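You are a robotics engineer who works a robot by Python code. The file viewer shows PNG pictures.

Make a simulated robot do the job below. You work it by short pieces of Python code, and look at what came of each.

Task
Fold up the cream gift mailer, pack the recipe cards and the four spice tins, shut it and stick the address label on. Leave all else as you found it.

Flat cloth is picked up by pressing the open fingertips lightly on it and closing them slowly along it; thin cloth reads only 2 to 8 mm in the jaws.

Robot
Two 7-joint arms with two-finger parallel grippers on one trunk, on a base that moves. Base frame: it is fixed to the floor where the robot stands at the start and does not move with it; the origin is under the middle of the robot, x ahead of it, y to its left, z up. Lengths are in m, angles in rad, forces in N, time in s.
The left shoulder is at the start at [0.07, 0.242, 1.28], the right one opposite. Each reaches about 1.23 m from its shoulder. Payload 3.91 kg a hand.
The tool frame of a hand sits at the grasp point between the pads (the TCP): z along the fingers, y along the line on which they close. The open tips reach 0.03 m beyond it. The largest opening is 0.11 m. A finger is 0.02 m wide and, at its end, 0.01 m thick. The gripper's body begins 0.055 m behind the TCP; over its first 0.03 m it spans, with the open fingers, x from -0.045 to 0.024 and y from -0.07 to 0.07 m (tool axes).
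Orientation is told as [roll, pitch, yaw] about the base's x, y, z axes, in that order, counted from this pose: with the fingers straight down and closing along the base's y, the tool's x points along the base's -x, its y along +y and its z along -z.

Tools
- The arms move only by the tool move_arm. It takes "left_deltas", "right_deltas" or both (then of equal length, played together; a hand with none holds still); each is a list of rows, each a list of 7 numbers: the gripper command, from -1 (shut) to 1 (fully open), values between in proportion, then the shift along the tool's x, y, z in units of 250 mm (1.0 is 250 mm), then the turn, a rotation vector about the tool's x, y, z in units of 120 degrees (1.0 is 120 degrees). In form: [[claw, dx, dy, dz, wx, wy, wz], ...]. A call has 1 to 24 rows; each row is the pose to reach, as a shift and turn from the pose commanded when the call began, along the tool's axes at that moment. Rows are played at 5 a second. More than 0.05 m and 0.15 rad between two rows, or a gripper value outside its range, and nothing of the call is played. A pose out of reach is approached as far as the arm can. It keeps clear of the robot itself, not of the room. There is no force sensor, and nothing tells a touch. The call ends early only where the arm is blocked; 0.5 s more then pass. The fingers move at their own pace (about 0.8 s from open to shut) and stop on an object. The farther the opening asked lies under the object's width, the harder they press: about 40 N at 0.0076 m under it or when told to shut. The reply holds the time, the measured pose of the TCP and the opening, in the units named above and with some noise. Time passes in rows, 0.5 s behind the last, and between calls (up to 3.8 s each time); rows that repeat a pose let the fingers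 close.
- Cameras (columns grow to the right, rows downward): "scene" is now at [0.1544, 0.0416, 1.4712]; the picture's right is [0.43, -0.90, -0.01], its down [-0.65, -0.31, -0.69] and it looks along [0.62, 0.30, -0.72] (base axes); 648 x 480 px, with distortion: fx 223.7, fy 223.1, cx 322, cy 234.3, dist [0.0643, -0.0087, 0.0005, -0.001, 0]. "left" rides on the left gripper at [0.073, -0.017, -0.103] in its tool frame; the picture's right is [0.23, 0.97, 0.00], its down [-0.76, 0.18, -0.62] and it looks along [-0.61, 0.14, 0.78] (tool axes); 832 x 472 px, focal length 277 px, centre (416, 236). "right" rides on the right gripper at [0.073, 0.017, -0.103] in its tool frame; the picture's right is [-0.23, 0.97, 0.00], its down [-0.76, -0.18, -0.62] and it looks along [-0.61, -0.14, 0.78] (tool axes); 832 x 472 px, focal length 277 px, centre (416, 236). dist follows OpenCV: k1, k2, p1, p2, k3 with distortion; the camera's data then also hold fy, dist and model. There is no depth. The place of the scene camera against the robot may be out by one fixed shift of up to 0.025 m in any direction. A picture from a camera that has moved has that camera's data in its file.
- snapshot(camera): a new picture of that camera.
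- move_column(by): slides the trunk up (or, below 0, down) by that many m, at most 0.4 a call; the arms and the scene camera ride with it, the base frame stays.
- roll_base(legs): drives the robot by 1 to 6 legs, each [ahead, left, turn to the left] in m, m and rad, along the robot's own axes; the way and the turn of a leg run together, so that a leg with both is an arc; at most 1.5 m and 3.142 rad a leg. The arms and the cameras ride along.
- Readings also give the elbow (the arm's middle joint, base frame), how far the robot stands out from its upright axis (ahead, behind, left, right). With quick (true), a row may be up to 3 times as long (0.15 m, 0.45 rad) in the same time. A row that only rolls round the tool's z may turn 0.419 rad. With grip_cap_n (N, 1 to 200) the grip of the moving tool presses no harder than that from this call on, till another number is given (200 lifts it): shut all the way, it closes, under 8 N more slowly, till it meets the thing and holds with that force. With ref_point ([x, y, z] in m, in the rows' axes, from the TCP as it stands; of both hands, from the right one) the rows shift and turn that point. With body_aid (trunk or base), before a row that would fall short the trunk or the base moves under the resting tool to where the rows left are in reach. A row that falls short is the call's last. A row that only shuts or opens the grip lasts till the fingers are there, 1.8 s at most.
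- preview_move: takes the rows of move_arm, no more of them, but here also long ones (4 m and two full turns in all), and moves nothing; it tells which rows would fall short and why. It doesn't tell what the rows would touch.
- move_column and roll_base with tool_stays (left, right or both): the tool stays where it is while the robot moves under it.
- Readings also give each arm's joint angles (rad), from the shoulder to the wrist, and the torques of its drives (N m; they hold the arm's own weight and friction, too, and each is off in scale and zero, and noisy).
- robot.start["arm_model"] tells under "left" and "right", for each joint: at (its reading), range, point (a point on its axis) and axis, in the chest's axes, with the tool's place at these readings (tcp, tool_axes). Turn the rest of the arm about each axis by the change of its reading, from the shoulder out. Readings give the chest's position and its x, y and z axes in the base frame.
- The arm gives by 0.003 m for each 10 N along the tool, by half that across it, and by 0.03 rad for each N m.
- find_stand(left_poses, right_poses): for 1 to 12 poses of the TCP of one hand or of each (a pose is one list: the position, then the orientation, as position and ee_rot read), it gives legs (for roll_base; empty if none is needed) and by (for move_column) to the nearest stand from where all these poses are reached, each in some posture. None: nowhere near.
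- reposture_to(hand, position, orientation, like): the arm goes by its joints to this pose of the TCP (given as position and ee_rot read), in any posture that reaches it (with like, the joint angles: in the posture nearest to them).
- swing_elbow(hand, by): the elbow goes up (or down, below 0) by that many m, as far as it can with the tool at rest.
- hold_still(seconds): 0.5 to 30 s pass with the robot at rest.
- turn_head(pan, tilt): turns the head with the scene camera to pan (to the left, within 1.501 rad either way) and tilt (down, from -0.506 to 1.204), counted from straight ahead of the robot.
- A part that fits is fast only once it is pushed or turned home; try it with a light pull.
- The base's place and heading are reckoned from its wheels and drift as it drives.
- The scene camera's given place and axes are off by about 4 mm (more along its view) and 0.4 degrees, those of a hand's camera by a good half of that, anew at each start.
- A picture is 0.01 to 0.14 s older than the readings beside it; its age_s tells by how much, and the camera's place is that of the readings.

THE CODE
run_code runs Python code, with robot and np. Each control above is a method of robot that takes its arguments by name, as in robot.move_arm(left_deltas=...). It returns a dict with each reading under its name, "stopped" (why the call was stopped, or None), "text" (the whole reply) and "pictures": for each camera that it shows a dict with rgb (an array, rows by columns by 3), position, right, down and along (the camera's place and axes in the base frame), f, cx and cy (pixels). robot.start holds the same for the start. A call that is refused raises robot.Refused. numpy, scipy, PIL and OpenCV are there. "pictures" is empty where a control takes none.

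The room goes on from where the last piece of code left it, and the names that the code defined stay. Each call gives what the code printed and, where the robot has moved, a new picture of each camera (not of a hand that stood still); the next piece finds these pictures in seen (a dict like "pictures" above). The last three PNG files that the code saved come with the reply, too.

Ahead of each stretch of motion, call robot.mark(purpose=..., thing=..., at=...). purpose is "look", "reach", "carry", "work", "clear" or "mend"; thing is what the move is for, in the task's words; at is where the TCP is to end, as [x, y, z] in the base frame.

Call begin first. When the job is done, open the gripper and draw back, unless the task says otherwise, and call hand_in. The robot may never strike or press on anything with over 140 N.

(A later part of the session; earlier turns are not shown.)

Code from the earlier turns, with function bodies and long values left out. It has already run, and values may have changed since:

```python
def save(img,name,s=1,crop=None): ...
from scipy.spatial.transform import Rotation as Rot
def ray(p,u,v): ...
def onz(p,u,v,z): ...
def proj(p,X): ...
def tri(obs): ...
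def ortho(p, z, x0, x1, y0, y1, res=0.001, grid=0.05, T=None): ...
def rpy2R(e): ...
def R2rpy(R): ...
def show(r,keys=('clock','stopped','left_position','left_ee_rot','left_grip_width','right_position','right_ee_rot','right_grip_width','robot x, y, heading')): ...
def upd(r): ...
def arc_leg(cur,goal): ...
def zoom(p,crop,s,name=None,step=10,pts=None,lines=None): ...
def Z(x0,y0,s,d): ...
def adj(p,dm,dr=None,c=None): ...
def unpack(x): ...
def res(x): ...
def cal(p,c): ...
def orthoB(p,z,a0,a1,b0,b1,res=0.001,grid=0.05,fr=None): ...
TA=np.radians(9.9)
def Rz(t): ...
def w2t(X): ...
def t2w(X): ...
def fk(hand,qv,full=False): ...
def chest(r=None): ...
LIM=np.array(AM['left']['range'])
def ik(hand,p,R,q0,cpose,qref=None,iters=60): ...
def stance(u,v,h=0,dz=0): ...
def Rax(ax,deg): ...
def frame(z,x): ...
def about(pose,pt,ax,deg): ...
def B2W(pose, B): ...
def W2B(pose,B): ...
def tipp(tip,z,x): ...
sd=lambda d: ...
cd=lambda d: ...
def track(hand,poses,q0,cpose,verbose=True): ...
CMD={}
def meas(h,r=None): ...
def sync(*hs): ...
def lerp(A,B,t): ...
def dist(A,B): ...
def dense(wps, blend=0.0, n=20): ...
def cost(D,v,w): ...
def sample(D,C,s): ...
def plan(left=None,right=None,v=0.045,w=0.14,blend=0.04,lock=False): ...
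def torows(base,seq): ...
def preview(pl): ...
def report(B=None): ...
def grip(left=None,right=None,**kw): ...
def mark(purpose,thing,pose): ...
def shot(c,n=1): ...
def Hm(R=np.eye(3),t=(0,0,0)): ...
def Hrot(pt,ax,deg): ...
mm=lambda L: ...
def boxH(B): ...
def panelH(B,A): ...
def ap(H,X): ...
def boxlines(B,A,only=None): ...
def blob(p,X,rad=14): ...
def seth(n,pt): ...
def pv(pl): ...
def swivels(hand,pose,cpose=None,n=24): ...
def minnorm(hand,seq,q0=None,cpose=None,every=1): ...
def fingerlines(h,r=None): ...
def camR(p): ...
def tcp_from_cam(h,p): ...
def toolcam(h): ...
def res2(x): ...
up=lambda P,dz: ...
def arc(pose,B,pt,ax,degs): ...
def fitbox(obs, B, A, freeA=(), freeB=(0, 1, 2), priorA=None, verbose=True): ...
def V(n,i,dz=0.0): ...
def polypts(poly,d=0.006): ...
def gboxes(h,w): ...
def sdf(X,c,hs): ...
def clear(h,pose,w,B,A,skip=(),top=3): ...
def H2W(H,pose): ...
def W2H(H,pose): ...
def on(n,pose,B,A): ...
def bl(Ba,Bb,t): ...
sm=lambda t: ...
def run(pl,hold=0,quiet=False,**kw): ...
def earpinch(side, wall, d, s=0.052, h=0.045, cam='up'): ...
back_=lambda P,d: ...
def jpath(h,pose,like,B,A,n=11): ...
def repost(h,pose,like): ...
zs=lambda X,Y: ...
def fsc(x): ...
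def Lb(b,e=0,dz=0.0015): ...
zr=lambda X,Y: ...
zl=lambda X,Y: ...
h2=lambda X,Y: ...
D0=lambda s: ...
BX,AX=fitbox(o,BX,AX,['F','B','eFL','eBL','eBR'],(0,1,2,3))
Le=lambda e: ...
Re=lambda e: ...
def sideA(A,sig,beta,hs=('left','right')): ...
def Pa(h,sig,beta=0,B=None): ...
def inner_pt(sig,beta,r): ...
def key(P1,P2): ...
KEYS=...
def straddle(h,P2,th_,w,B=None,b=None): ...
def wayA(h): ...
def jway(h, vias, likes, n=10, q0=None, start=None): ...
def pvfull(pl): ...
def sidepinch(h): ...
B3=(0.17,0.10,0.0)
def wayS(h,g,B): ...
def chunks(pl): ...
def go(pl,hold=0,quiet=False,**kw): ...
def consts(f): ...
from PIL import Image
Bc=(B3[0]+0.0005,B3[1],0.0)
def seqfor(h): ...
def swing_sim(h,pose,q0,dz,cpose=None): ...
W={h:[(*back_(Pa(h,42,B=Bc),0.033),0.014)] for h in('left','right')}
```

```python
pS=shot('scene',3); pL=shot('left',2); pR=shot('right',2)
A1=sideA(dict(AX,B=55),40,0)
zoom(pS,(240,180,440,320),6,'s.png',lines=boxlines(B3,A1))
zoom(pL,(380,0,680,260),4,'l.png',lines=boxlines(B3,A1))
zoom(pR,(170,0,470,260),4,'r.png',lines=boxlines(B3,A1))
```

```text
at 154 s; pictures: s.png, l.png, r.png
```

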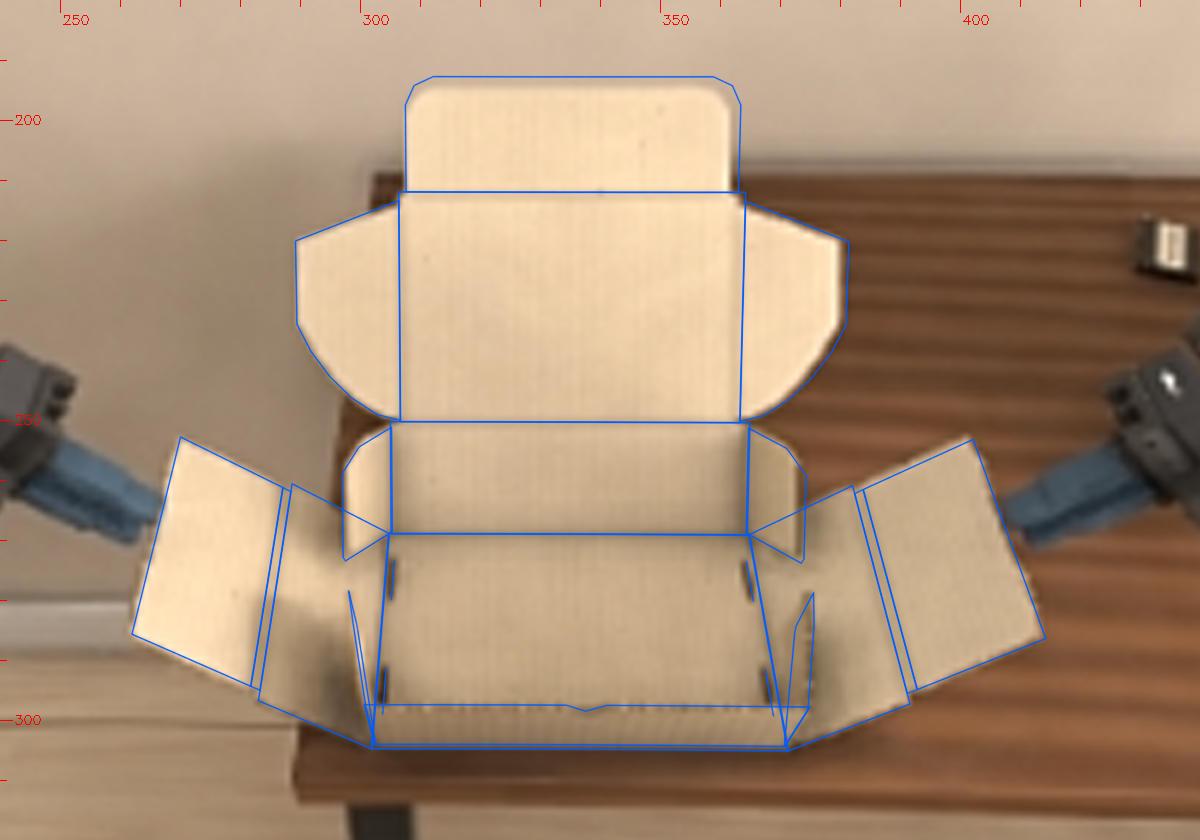

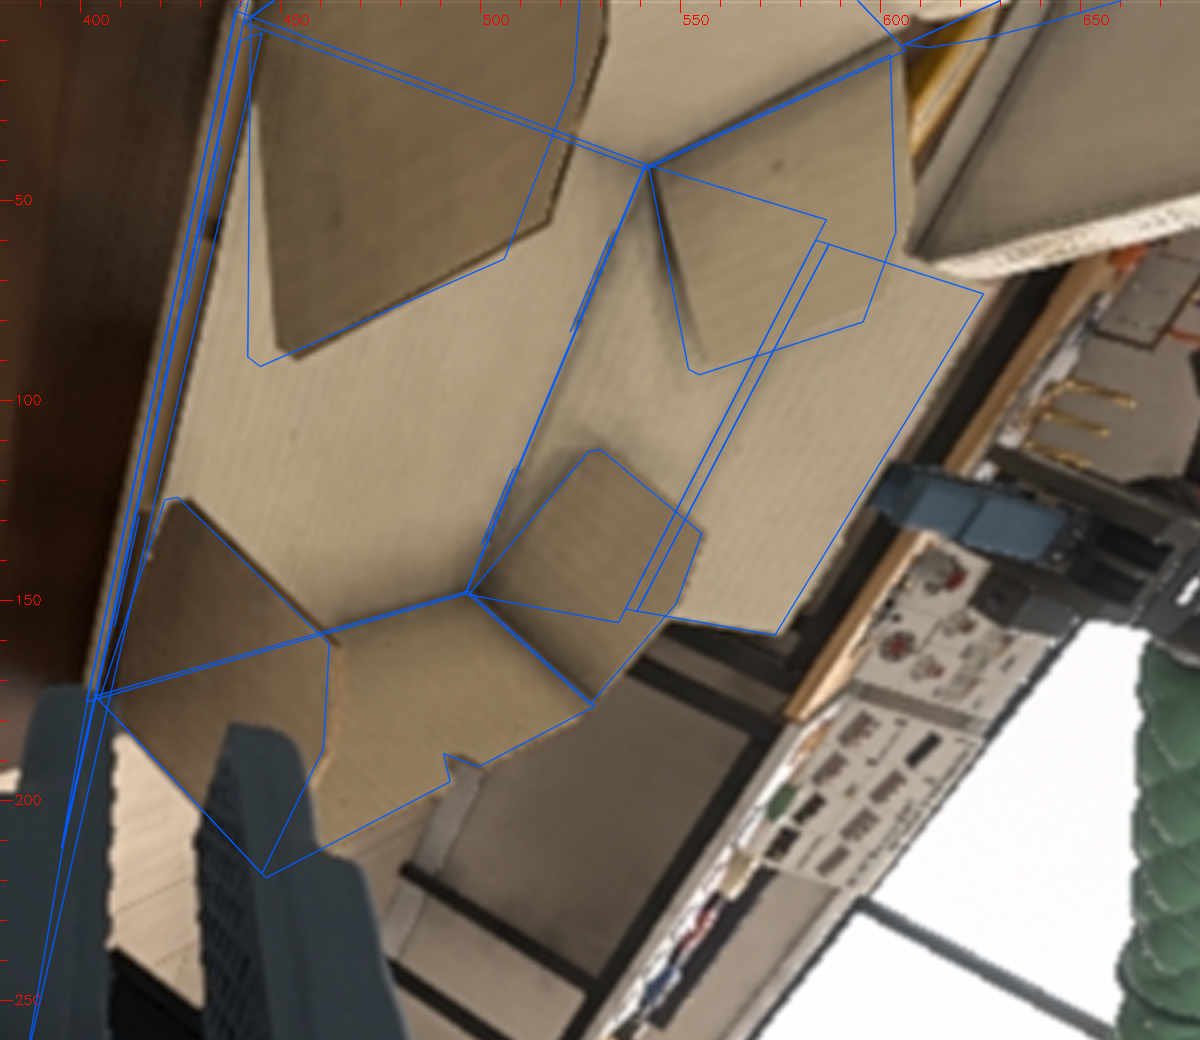

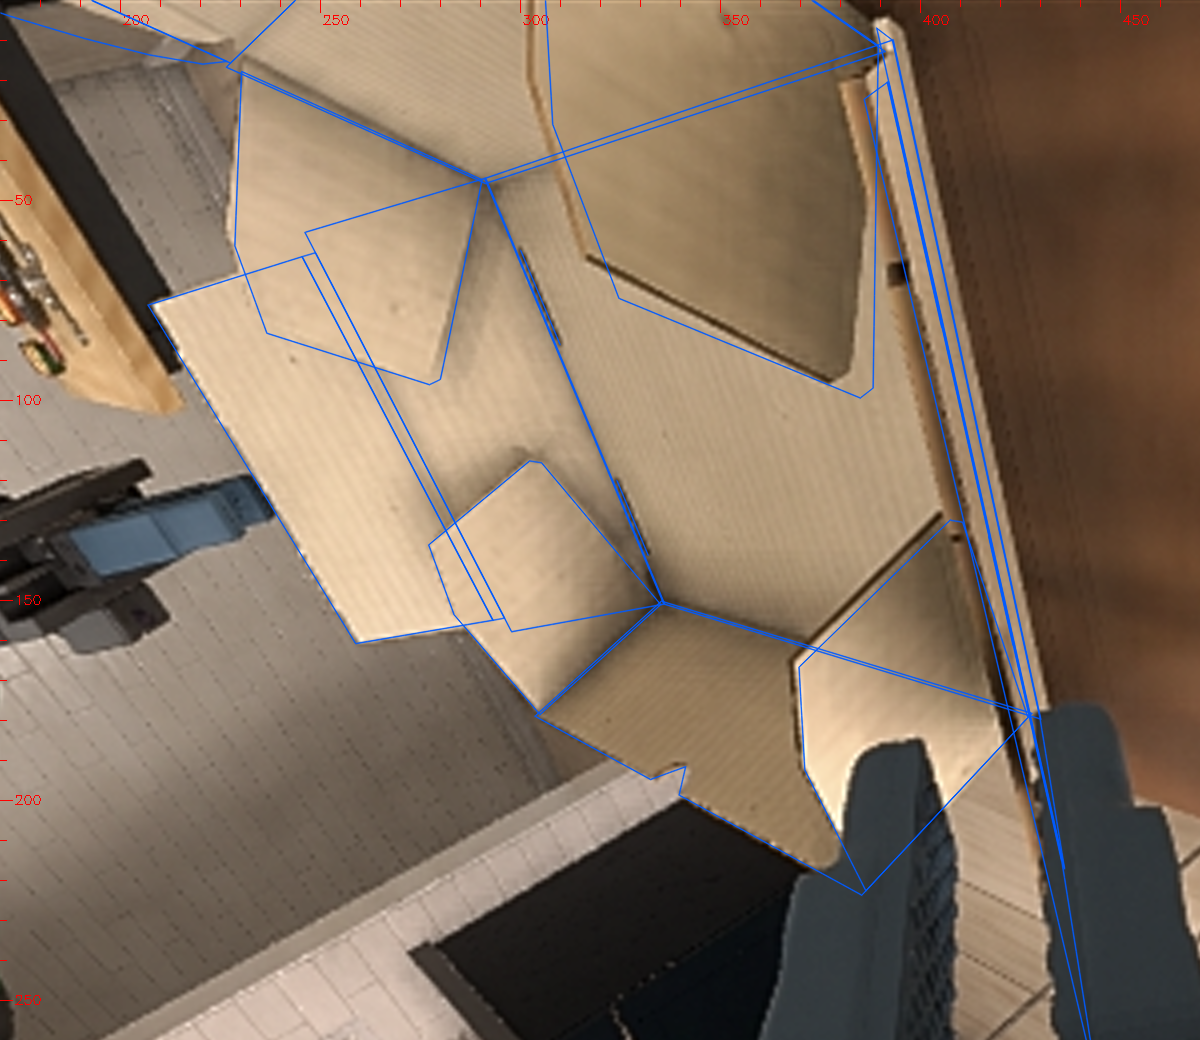

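```python
from scipy.interpolate import PchipInterpolator
KK=[((0.152,0.098),34,0.014),((0.127,0.083),25,0.014)]+[(tuple(k[0]),float(k[1]),float(k[2])) for k in KEYS[1:]]
KK[2]=(KK[2][0],21,0.02)
KA=np.array([[*k[0],k[1],k[2]] for k in KK])
def keyinterp(t):
    return PchipInterpolator(np.arange(len(KA)),KA)(t)
def rollrows(ts,w0):
    out=[];w=w0
    for t in ts:
        x=keyinterp(t)
        if abs(x[3]-w)>=0.0035: w=x[3]
        # keep the lower finger on its line when the opening is quantised
        e=np.array([-sd(x[2]),cd(x[2])]); P1=x[:2]-e*x[3]; P2=P1+e*w if t>4.5 else x[:2]
        out.append((tuple(P2),x[2],w))
    return out
def wallstate(P2):
    # sigma,beta implied by upper fingertip
    ang=np.degrees(np.arctan2(P2[1],P2[0]))
    if ang<89: return max(40,ang+0.6),0
    best=min(((np.linalg.norm(inner_pt(90,b,r)-P2),b,r) for b in np.arange(0,181,2.) for r in np.arange(0.02,0.08,0.002)))
    return 90,best[1]
ts=np.r_[0,0.5,1,1.5,2,2.33,2.67,3,3.25,3.5,3.75,4,4.25,4.5,4.75,5,5.2,5.4,5.6,5.8,6,6.25,6.5,6.75,7,7.25,7.5,7.75,8,8.25,8.5,8.75,9]
RR=rollrows(ts,0.014)
for t,k in zip(ts,RR):
    sg,be=wallstate(np.array(k[0])); Bw=54+28*np.clip(be/120,0,1)
    A=sideA(dict(AX,B=Bw,**({e:90 for e in('eFL','eFR','eBL','eBR')} if sg>70 else {})),sg,be)
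    e=np.array([-sd(k[1]),cd(k[1])]); P1=np.array(k[0])-e*k[2]
    ps=straddle('right',*k,B=Bc)
    print(t,np.round(k[0],4),np.round(P1,4),round(k[1],1),round(k[2],4),'sig',round(sg),'beta',be,clear('right',ps[:2],k[2],Bc,A,top=4))
```

```text
0.0 [0.152 0.098] [0.1598 0.0864] 34.0 0.014 sig 40 beta 0 [(17, 'iR', 'tip-'), (79, 'table', 'tip+'), (92, 'sR', 'tip-'), (98, 'oR', 'tip-')]
0.5 [0.1399 0.0865] [0.1466 0.0743] 28.8 0.014 sig 40 beta 0 [(13, 'iR', 'tip-'), (67, 'table', 'tip+'), (76, 'sR', 'tip-'), (82, 'oR', 'tip-')]
1.0 [0.127 0.083] [0.1329 0.0703] 25.0 0.014 sig 40 beta 0 [(7, 'iR', 'tip-'), (57, 'table', 'body'), (63, 'sR', 'tip-'), (70, 'oR', 'tip-')]
1.5 [0.114  0.0896] [0.1194 0.0767] 22.3 0.014 sig 40 beta 0 [(-4, 'iR', 'tip-'), (54, 'sR', 'tip+'), (59, 'table', 'body'), (60, 'oR', 'tip+')]
2.0 [0.0988 0.1013] [0.106  0.0827] 21.0 0.02 sig 46 beta 0 [(-6, 'iR', 'tip-'), (47, 'sR', 'tip+'), (53, 'oR', 'tip+'), (66, 'table', 'body')]
2.33 [0.0853 0.1093] [0.095  0.0841] 21.1 0.027 sig 53 beta 0 [(-5, 'iR', 'tip-'), (42, 'sR', 'tip+'), (48, 'oR', 'tip+'), (71, 'table', 'body')]
2.67 [0.0685 0.1181] [0.0827 0.082 ] 21.5 0.0388 sig 60 beta 0 [(-5, 'iR', 'tip-'), (38, 'sR', 'tip+'), (42, 'oR', 'tip+'), (66, 'eFR', 'tip-')]
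3.0 [0.0509 0.1241] [0.0696 0.0777] 22.0 0.05 sig 68 beta 0 [(-4, 'iR', 'tip-'), (36, 'sR', 'tip+'), (38, 'oR', 'tip+'), (54, 'eFR', 'tip+')]
3.25 [0.036  0.1268] [0.0589 0.073 ] 23.0 0.0584 sig 75 beta 0 [(-3, 'iR', 'tip-'), (36, 'sR', 'tip+'), (37, 'oR', 'tip+'), (56, 'eFR', 'tip-')]
3.5 [0.0196 0.1292] [0.0482 0.0679] 25.0 0.0676 sig 82 beta 0 [(-3, 'iR', 'tip-'), (37, 'oR', 'tip+'), (38, 'sR', 'tip+'), (49, 'eFR', 'tip-')]
3.75 [0.0035 0.1309] [0.0381 0.0643] 27.4 0.075 sig 89 beta 0 [(-3, 'iR', 'tip-'), (36, 'oR', 'tip+'), (39, 'eFR', 'tip+'), (40, 'sR', 'tip+')]
4.0 [-0.0103  0.1315] [0.0272 0.0666] 30.0 0.075 sig 90 beta 14.0 [(-1, 'iR', 'tip-'), (26, 'oR', 'tip+'), (28, 'eFR', 'tip+'), (30, 'sR', 'tip+')]
4.25 [-0.0226  0.1301] [0.0178 0.0669] 32.6 0.075 sig 90 beta 28.0 [(-1, 'iR', 'tip-'), (17, 'oR', 'tip+'), (19, 'eFR', 'tip+'), (22, 'sR', 'tip+')]
4.5 [-0.0344  0.1264] [0.0093 0.0655] 35.7 0.075 sig 90 beta 42.0 [(1, 'iR', 'tip-'), (8, 'oR', 'tip+'), (10, 'eFR', 'tip+'), (18, 'sR', 'tip+')]
4.75 [-0.0426  0.1197] [0.0046 0.0615] 39.0 0.075 sig 90 beta 52.0 [(0, 'iR', 'tip-'), (4, 'oR', 'tip+'), (5, 'eFR', 'tip+'), (18, 'sR', 'tip+')]
5.0 [-0.0489  0.115 ] [0.002 0.06 ] 42.8 0.075 sig 90 beta 60.0 [(0, 'iR', 'tip-'), (1, 'oR', 'tip+'), (3, 'eFR', 'tip+'), (16, 'sR', 'tip+')]
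5.2 [-0.0523  0.1111] [0.002  0.0594] 46.4 0.075 sig 90 beta 66.0 [(0, 'iR', 'tip-'), (1, 'oR', 'tip+'), (3, 'eFR', 'tip+'), (16, 'sR', 'tip+')]
5.4 [-0.0559  0.1065] [0.0021 0.0591] 50.8 0.075 sig 90 beta 72.0 [(1, 'iR', 'tip-'), (1, 'oR', 'tip+'), (3, 'eFR', 'tip+'), (15, 'sR', 'tip+')]
5.6 [-0.0595  0.1015] [0.0022 0.0588] 55.3 0.075 sig 90 beta 76.0 [(0, 'iR', 'tip-'), (1, 'oR', 'tip+'), (3, 'eFR', 'tip+'), (14, 'sR', 'tip+')]
5.8 [-0.059  0.094] [0.0021 0.0582] 59.6 0.0709 sig 90 beta 84.0 [(1, 'iR', 'tip-'), (2, 'oR', 'tip+'), (3, 'eFR', 'tip+'), (13, 'sR', 'tip+')]
6.0 [-0.0613  0.0889] [0.002 0.057] 63.2 0.0709 sig 90 beta 90.0 [(2, 'iR', 'tip-'), (2, 'oR', 'tip+'), (3, 'eFR', 'tip+'), (12, 'sR', 'tip+')]
6.25 [-0.059   0.0808] [0.0021 0.0547] 66.9 0.0665 sig 90 beta 98.0 [(1, 'iR', 'tip-'), (1, 'oR', 'tip+'), (3, 'eFR', 'tip+'), (12, 'sR', 'fin+')]
6.5 [-0.0602  0.0743] [0.0023 0.0517] 70.1 0.0665 sig 90 beta 104.0 [(2, 'iR', 'tip-'), (2, 'oR', 'tip+'), (3, 'eFR', 'tip+'), (11, 'sR', 'fin+')]
6.75 [-0.0559  0.0661] [0.0023 0.0484] 73.0 0.0609 sig 90 beta 112.0 [(0, 'iR', 'tip-'), (1, 'oR', 'tip+'), (3, 'eFR', 'tip+'), (11, 'sR', 'fin+')]
7.0 [-0.057   0.0598] [0.002 0.045] 75.9 0.0609 sig 90 beta 118.0 [(1, 'oR', 'tip+'), (2, 'iR', 'tip-'), (3, 'eFR', 'tip+'), (10, 'sR', 'fin+')]
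7.25 [-0.051   0.0519] [0.0018 0.0415] 78.9 0.0538 sig 90 beta 128.0 [(1, 'iR', 'tip-'), (1, 'oR', 'tip+'), (3, 'eFR', 'tip+'), (8, 'sR', 'fin+')]
7.5 [-0.0471  0.0447] [0.0019 0.0376] 81.8 0.0495 sig 90 beta 136.0 [(1, 'oR', 'tip+'), (2, 'iR', 'tip-'), (3, 'eFR', 'tip+'), (7, 'sR', 'fin+')]
7.75 [-0.0424  0.038 ] [0.0021 0.0337] 84.4 0.0447 sig 90 beta 144.0 [(1, 'iR', 'tip-'), (1, 'oR', 'tip+'), (3, 'eFR', 'tip+'), (6, 'sR', 'fin+')]
8.0 [-0.0373  0.0325] [0.002 0.03 ] 86.3 0.0394 sig 90 beta 150.0 [(0, 'iR', 'tip-'), (1, 'oR', 'tip+'), (3, 'eFR', 'tip+'), (4, 'sR', 'fin+')]
8.25 [-0.0315  0.028 ] [0.0018 0.0267] 87.6 0.0333 sig 90 beta 156.0 [(0, 'iR', 'tip-'), (1, 'oR', 'tip+'), (3, 'eFR', 'tip+'), (3, 'sR', 'fin+')]
8.5 [-0.0246  0.024 ] [0.0018 0.0234] 88.8 0.0264 sig 90 beta 164.0 [(1, 'iR', 'tip-'), (1, 'oR', 'tip+'), (2, 'sR', 'fin+'), (3, 'eFR', 'tip+')]
8.75 [-0.0169  0.0206] [0.0019 0.0205] 89.6 0.0188 sig 90 beta 172.0 [(1, 'iR', 'tip-'), (1, 'oR', 'tip+'), (1, 'sR', 'fin+'), (3, 'eFR', 'tip+')]
9.0 [-0.0085  0.018 ] [0.002 0.018] 90.0 0.0105 sig 90 beta 180.0 [(1, 'iR', 'fin-'), (1, 'oR', 'fin+'), (1, 'sR', 'fin+'), (3, 'eFR', 'fin+')]
at 154 s; pictures: none, as the robot has not moved
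```

```python
def rows_between(t0,t1): return [k for t,k in zip(ts,RR) if t0<t<=t1]
W={h:[straddle(h,*k,B=Bc) for k in rows_between(-1,4.5)] for h in('left','right')}
mark('reach','inner side walls of the gift mailer',W['right'][2])
for h in('left','right'):
    r=upd(robot.swing_elbow(hand=h,by=-0.12)); print(r['stopped'],[l for l in r['text'].split('\n') if l.split(':')[0] not in robot.start.keys()])
report()
def extra(r): return [l for l in r['text'].split('\n') if l.split(':')[0] not in robot.start.keys()]
for h in W: print(h,[tuple(np.round(dist(a,b),3)) for a,b in zip([CMD[h]]+W[h][:-1],W[h])][:4])
```

```text
None []
None []
left tcp(table) [-0.1118  0.0978  0.9403] err mm [-1.5 -2.2  0.6] deg [ 0.1 -0.2 -0.1] grip 0.0139 q [ 0.85  1.04 -1.22  1.87 -1.25  0.88  0.46] tau [33.39, 22.83, 24.65, 11.16, 1.2, 0.07, -0.41] elbow [-0.58 -0.28  1.17]
right tcp(table) [0.4503 0.099  0.9389] err mm [-1.  -1.  -0.8] deg [-0.   0.2  0.2] grip 0.0138 q [ 0.7   1.15 -1.03  1.79 -1.13  1.    0.26] tau [28.87, 26.58, 18.59, 6.37, 0.72, -0.27, -0.19] elbow [ 0.83 -0.33  1.18]
clock 158.2 chest z 1.3612
left [(np.float64(0.05), np.float64(0.14)), (np.float64(0.018), np.float64(0.092)), (np.float64(0.014), np.float64(0.066)), (np.float64(0.014), np.float64(0.047))]
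right [(np.float64(0.05), np.float64(0.14)), (np.float64(0.018), np.float64(0.092)), (np.float64(0.014), np.float64(0.066)), (np.float64(0.014), np.float64(0.047))]
at 158 s; pictures: scene
```

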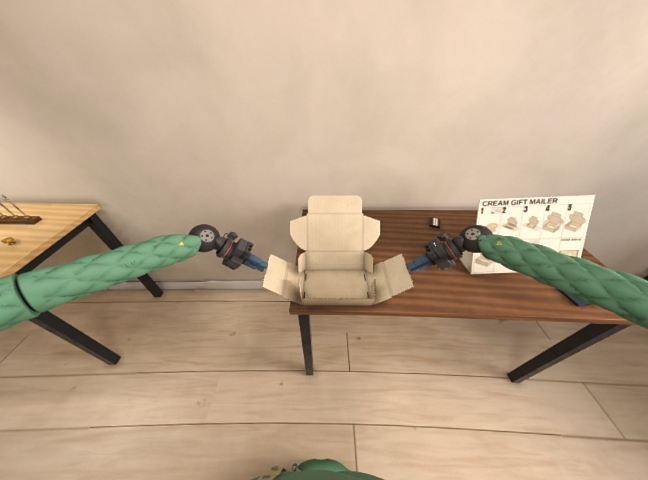

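```python
OFF={'left':np.array([0.001,0.0015,0]),'right':np.array([0.0005,0.001,0.0005])}
def strad(h,k):
    p,R,w=straddle(h,*k,B=Bc); return (p+Rz(TA)@OFF[h],R,w)
W={h:[strad(h,k) for k in rows_between(-1,4.5)] for h in('left','right')}
pl={h:[(*lerp(CMD[h],W[h][0],t),0.014) for t in(0.25,0.6)]+W[h] for h in W}
mark('work','inner side walls of the gift mailer',W['right'][-1])
r=go(pl)
```

```text
left tcp(table) [0.0319 0.0702 0.9153] err mm [-1.1 -1.3  0.9] deg [-0.1 -0.4 -0.2] grip 0.0747 q [ 0.87  0.88 -1.34  1.91 -1.35  0.68  0.6 ] tau [36.07, 15.96, 23.44, 14.12, 1.14, -0.1, -0.27] elbow [-0.53 -0.22  1.13]
right tcp(table) [0.3102 0.0687 0.915 ] err mm [ 0.7 -2.3  0.1] deg [-0.1  0.4  0. ] grip 0.075 q [ 0.7   1.02 -1.12  1.89 -1.21  0.81  0.39] tau [30.94, 20.61, 16.66, 8.49, 0.68, -0.45, -0.35] elbow [ 0.8  -0.3   1.13]
clock 161.8 chest z 1.3606
at 162 s; pictures: scene, right, left
```

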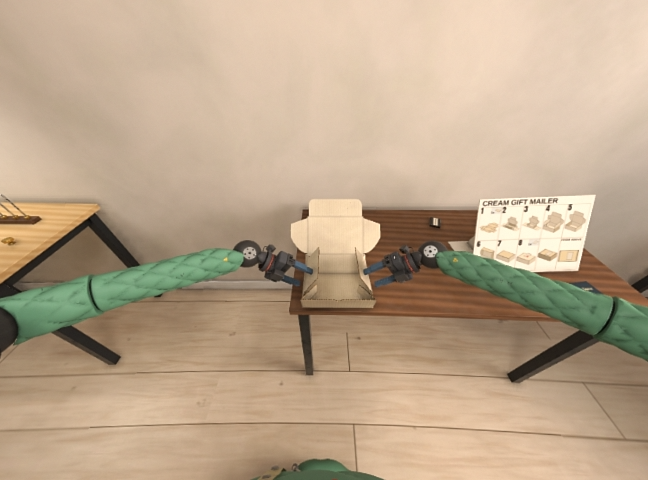

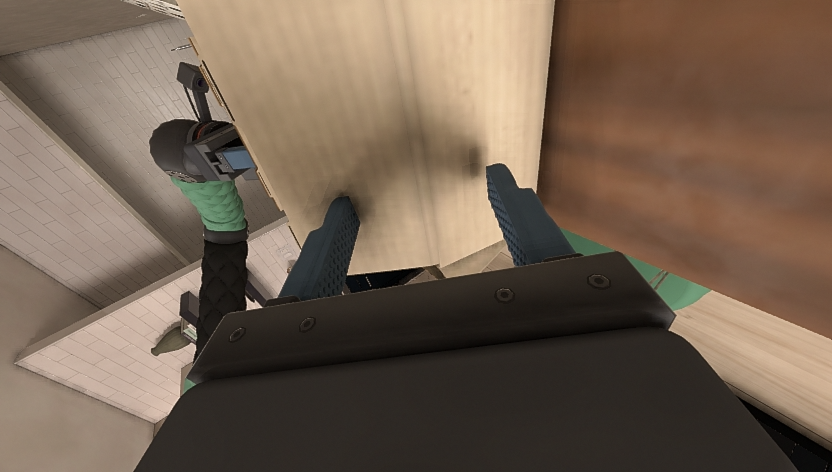

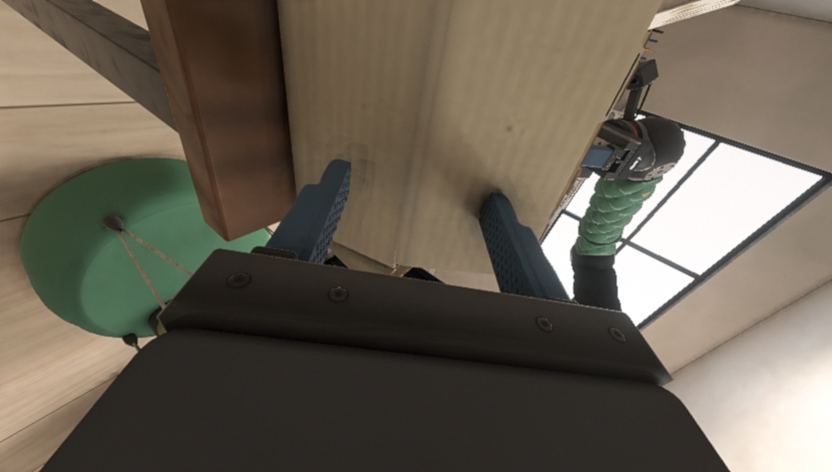

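```python
pS=shot('scene',4); pL=shot('left',2); pR=shot('right',2)
A1=sideA(dict(AX,B=55,eFL=90,eFR=90,eBL=90,eBR=90),90,42)
a=zoom(pS,(270,185,410,320),6,None,lines=boxlines(B3,A1)); b=zoom(pS,(270,185,410,320),6,None)
Image.fromarray(np.hstack([a,b])).save('s.png')
zoom(pL,(200,0,700,330),3,'l.png',lines=boxlines(B3,A1,only=['oL','sL','iL','F']))
zoom(pR,(130,0,630,330),3,'r.png',lines=boxlines(B3,A1,only=['oR','sR','iR','F']))
```

```text
at 162 s; pictures: s.png, l.png, r.png
```

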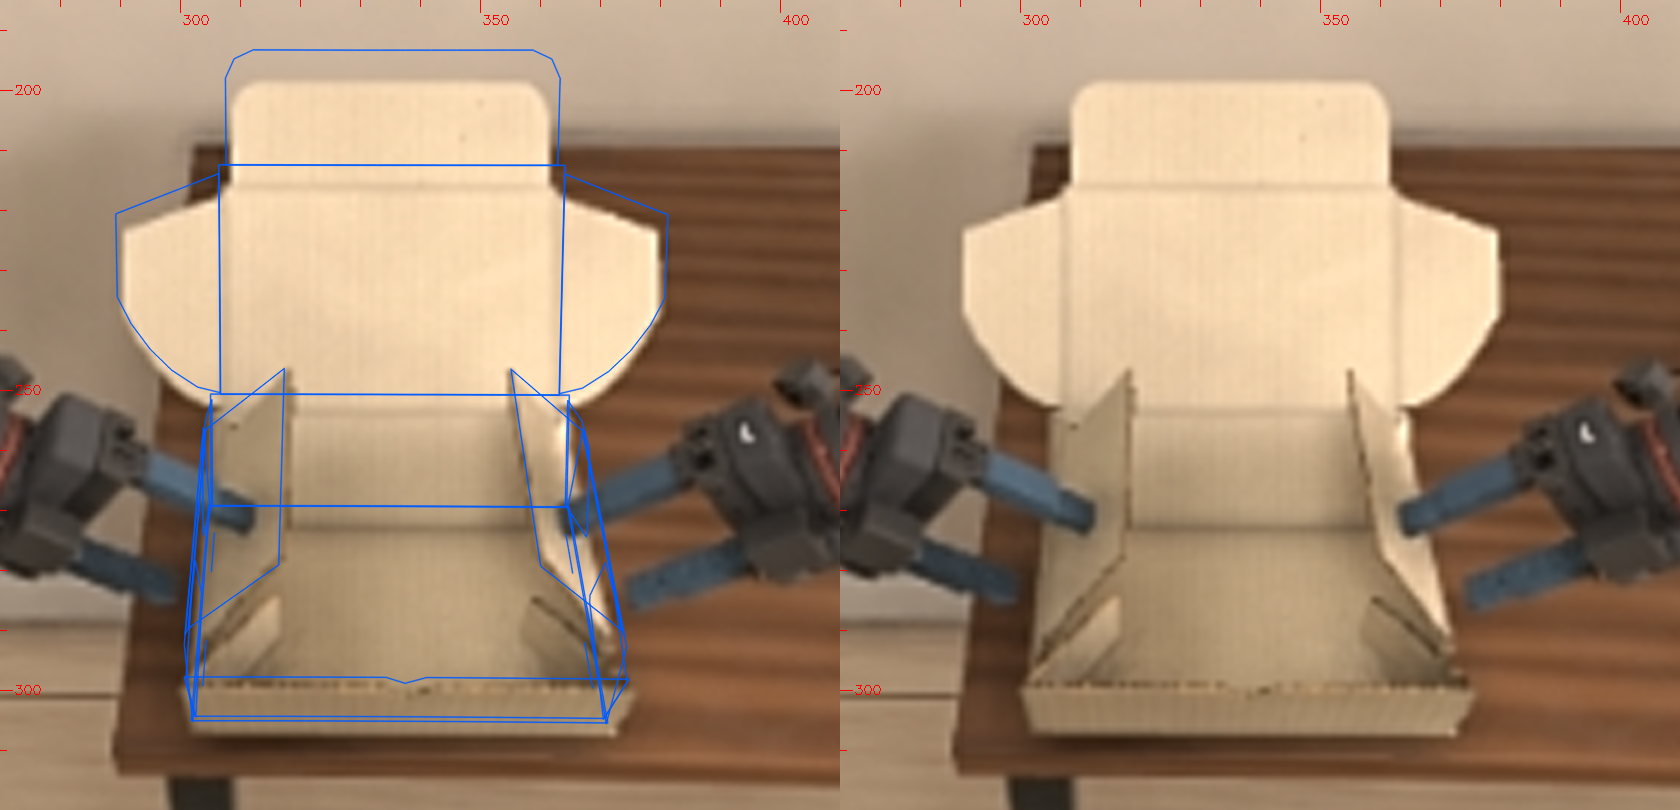

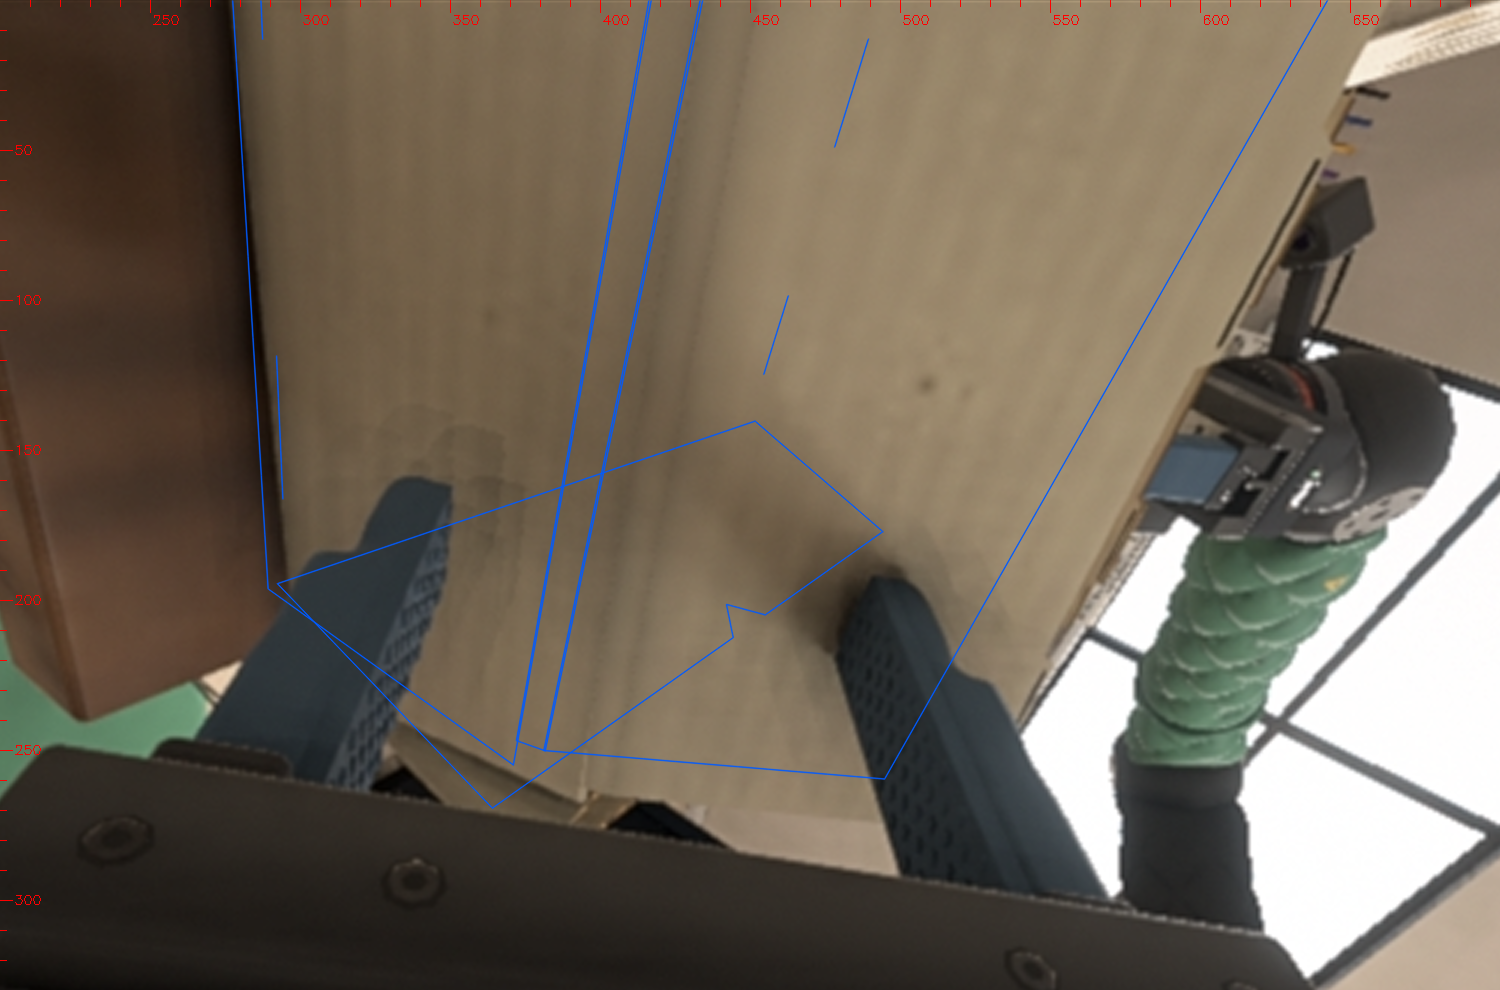

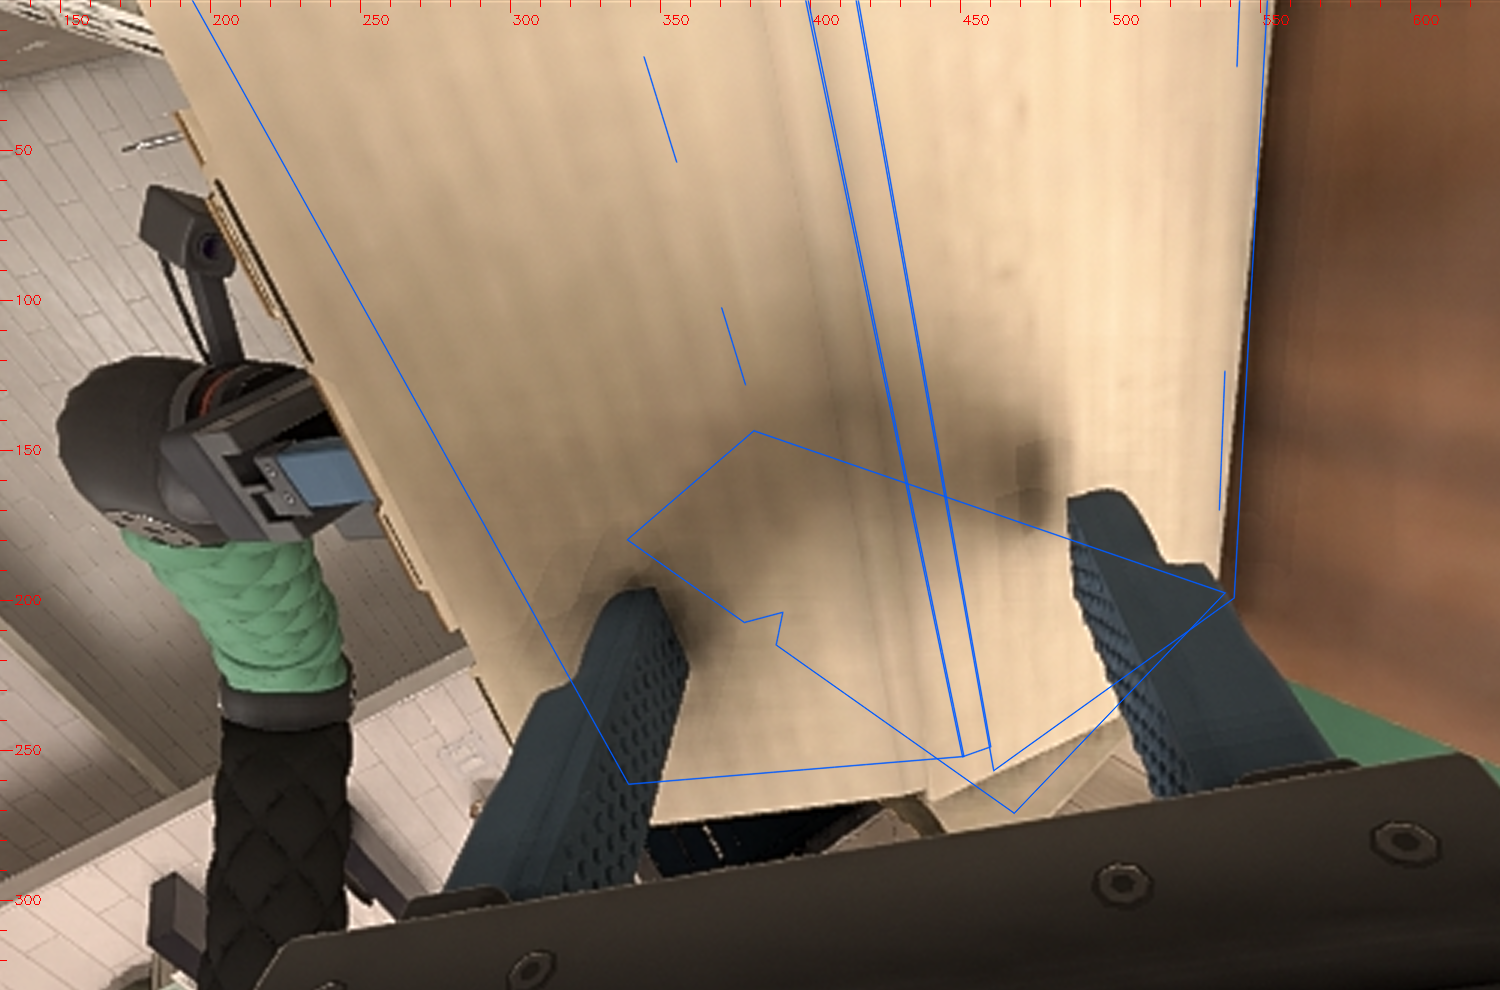

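```python
zoom(pS,(290,235,385,315),14,'s.png',step=5)
zoom(pL,(280,180,560,300),5,'l.png')
zoom(pR,(280,180,560,300),5,'r.png')
```

```text
at 162 s; pictures: s.png, l.png, r.png
```

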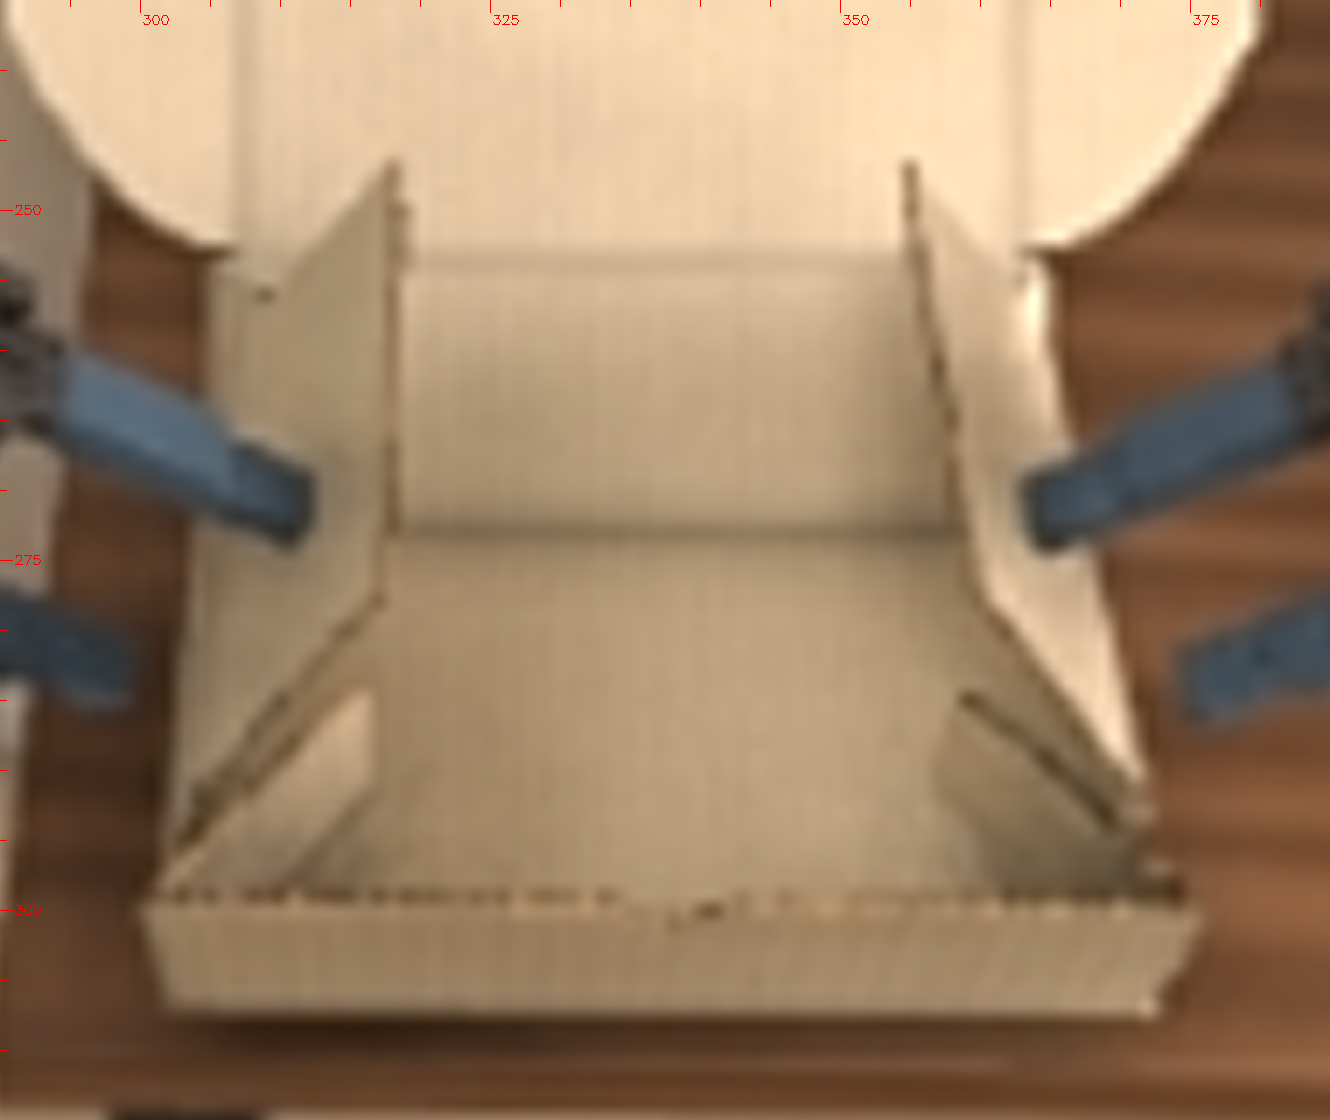

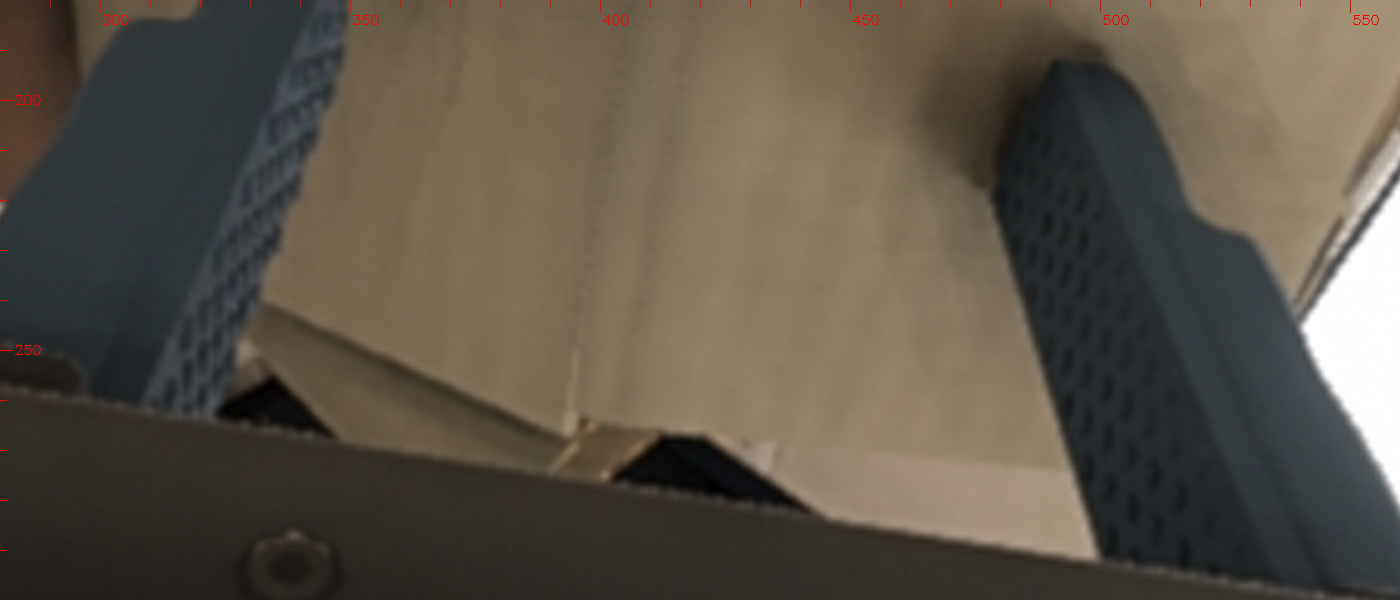

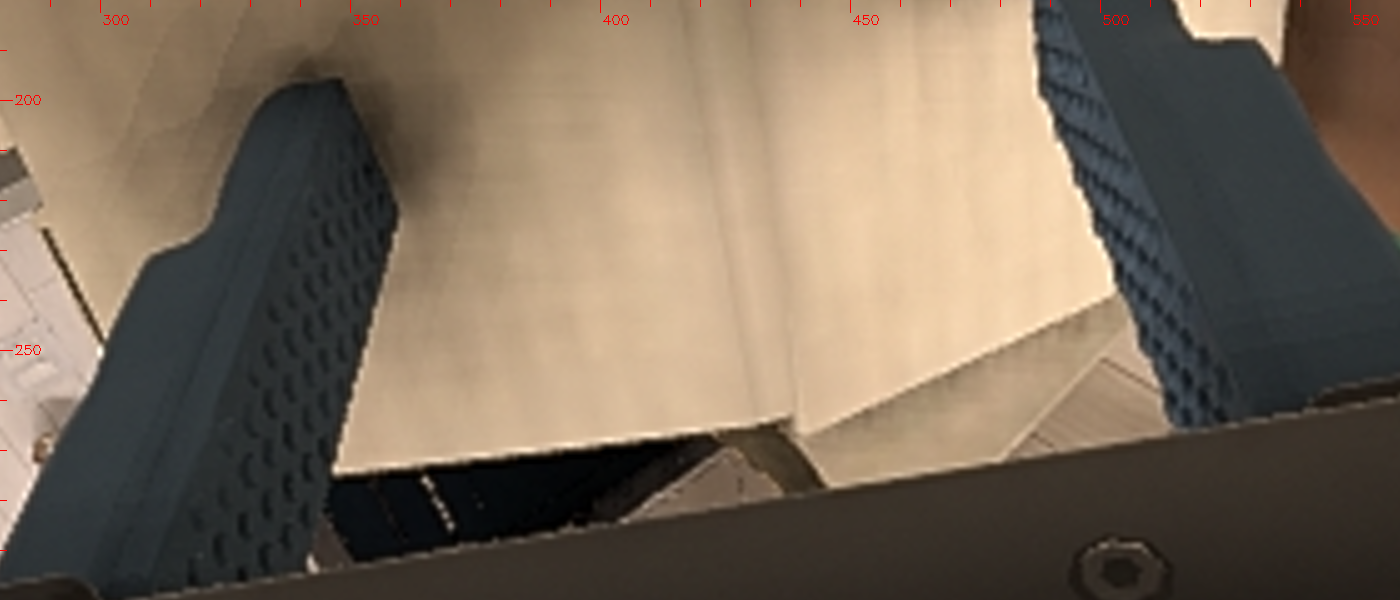

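```python
z14=lambda x,y:(290+x/14,235+y/14)
z6=lambda x,y:(270+(x-840)/6,185+y/6)
z5=lambda x,y:(280+x/5,180+y/5)
obs=[(pS,'F',V('F',0),*z14(165,1012)),(pS,'F',V('F',1),*z14(1157,1017)),(pS,'F',V('F',6),*z14(140,903)),(pS,'F',V('F',2),*z14(1200,908)),
(pS,'iL',V('iL',2),*z14(392,160)),(pS,'iL',V('iL',1),*z14(380,603)),(pS,'iR',V('iR',2),*z14(910,160)),(pS,'iR',V('iR',1),*z14(985,597)),
(pS,'eFL',V('eFL',3),*z14(368,690)),(pS,'eFR',V('eFR',3),*z14(962,695)),
(pS,'B',V('B',3),*z14(208,258)),(pS,'B',V('B',2),*z14(1048,258)),
(pS,'dL',V('dL',6),*z6(963,233)),(pS,'dR',V('dR',6),*z6(1498,235)),
(pS,'base',np.array([0,0.0812,0.001]),*z14(660,535),np.array([50,1])),
(pL,'oL',V('oL',1,-0.001),*z5(566,437),2),(pL,'sL',V('sL',1,-0.001),*z5(632,427),3),
(pR,'oR',V('oR',1,-0.001),*z5(803,438),2),(pR,'sR',V('sR',1,-0.001),*z5(752,424),3),
(pL,'oL',np.array([-0.1267,0.0,-0.001]),285.5,100,np.array([1.5,60])),(pR,'oR',np.array([0.1267,0.0,-0.001]),542.5,100,np.array([1.5,60])),
]
A0=sideA(dict(AX,B=55,eFL=120,eFR=120,eBL=100,eBR=100,lid=0),98,25)
Bf,Af=fitbox(obs,B3,A0,freeA=('F','B','lid','oL','oR','iL','iR','eFL','eFR'),freeB=(0,1,2,3,4))
a=zoom(pS,(270,185,410,320),8,'s.png',lines=boxlines(Bf,Af))
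zoom(pL,(200,0,700,330),3,'l.png',lines=boxlines(Bf,Af,only=['oL','sL','iL','F']))
zoom(pR,(130,0,630,330),3,'r.png',lines=boxlines(Bf,Af,only=['oR','sR','iR','F']))
```

```text
B [ 0.1697  0.0813  0.0864  0.0056 -4.2096  0.    ] A {'F': 75.0, 'B': 51.5, 'eFR': 128.8, 'eFL': 130.7, 'eBR': 100.0, 'eBL': 100.0, 'lid': -6.2, 'oL': 100.5, 'sL': 12.5, 'iL': 8.9, 'oR': 100.1, 'sR': 12.5, 'iR': 8.4} res [-0.   0.2 -0.8  0.2  0.  -0.2  0.3 -0.2  0.1  0.1  0.1 -0.6 -0.1 -0.  -0.  -0.2 -0.6  0.7  0.1  0.1 -0.   0.2 -0.1  0.3 -0.4  0.  -0.4 -0.2 -0.  -0.  -0.4 -0.1 -1.1 -1.  -0.3  0.6 -0.2 -0.2  0.8
  0.2 -0.1  0.2]
at 162 s; pictures: s.png, l.png, r.png
```

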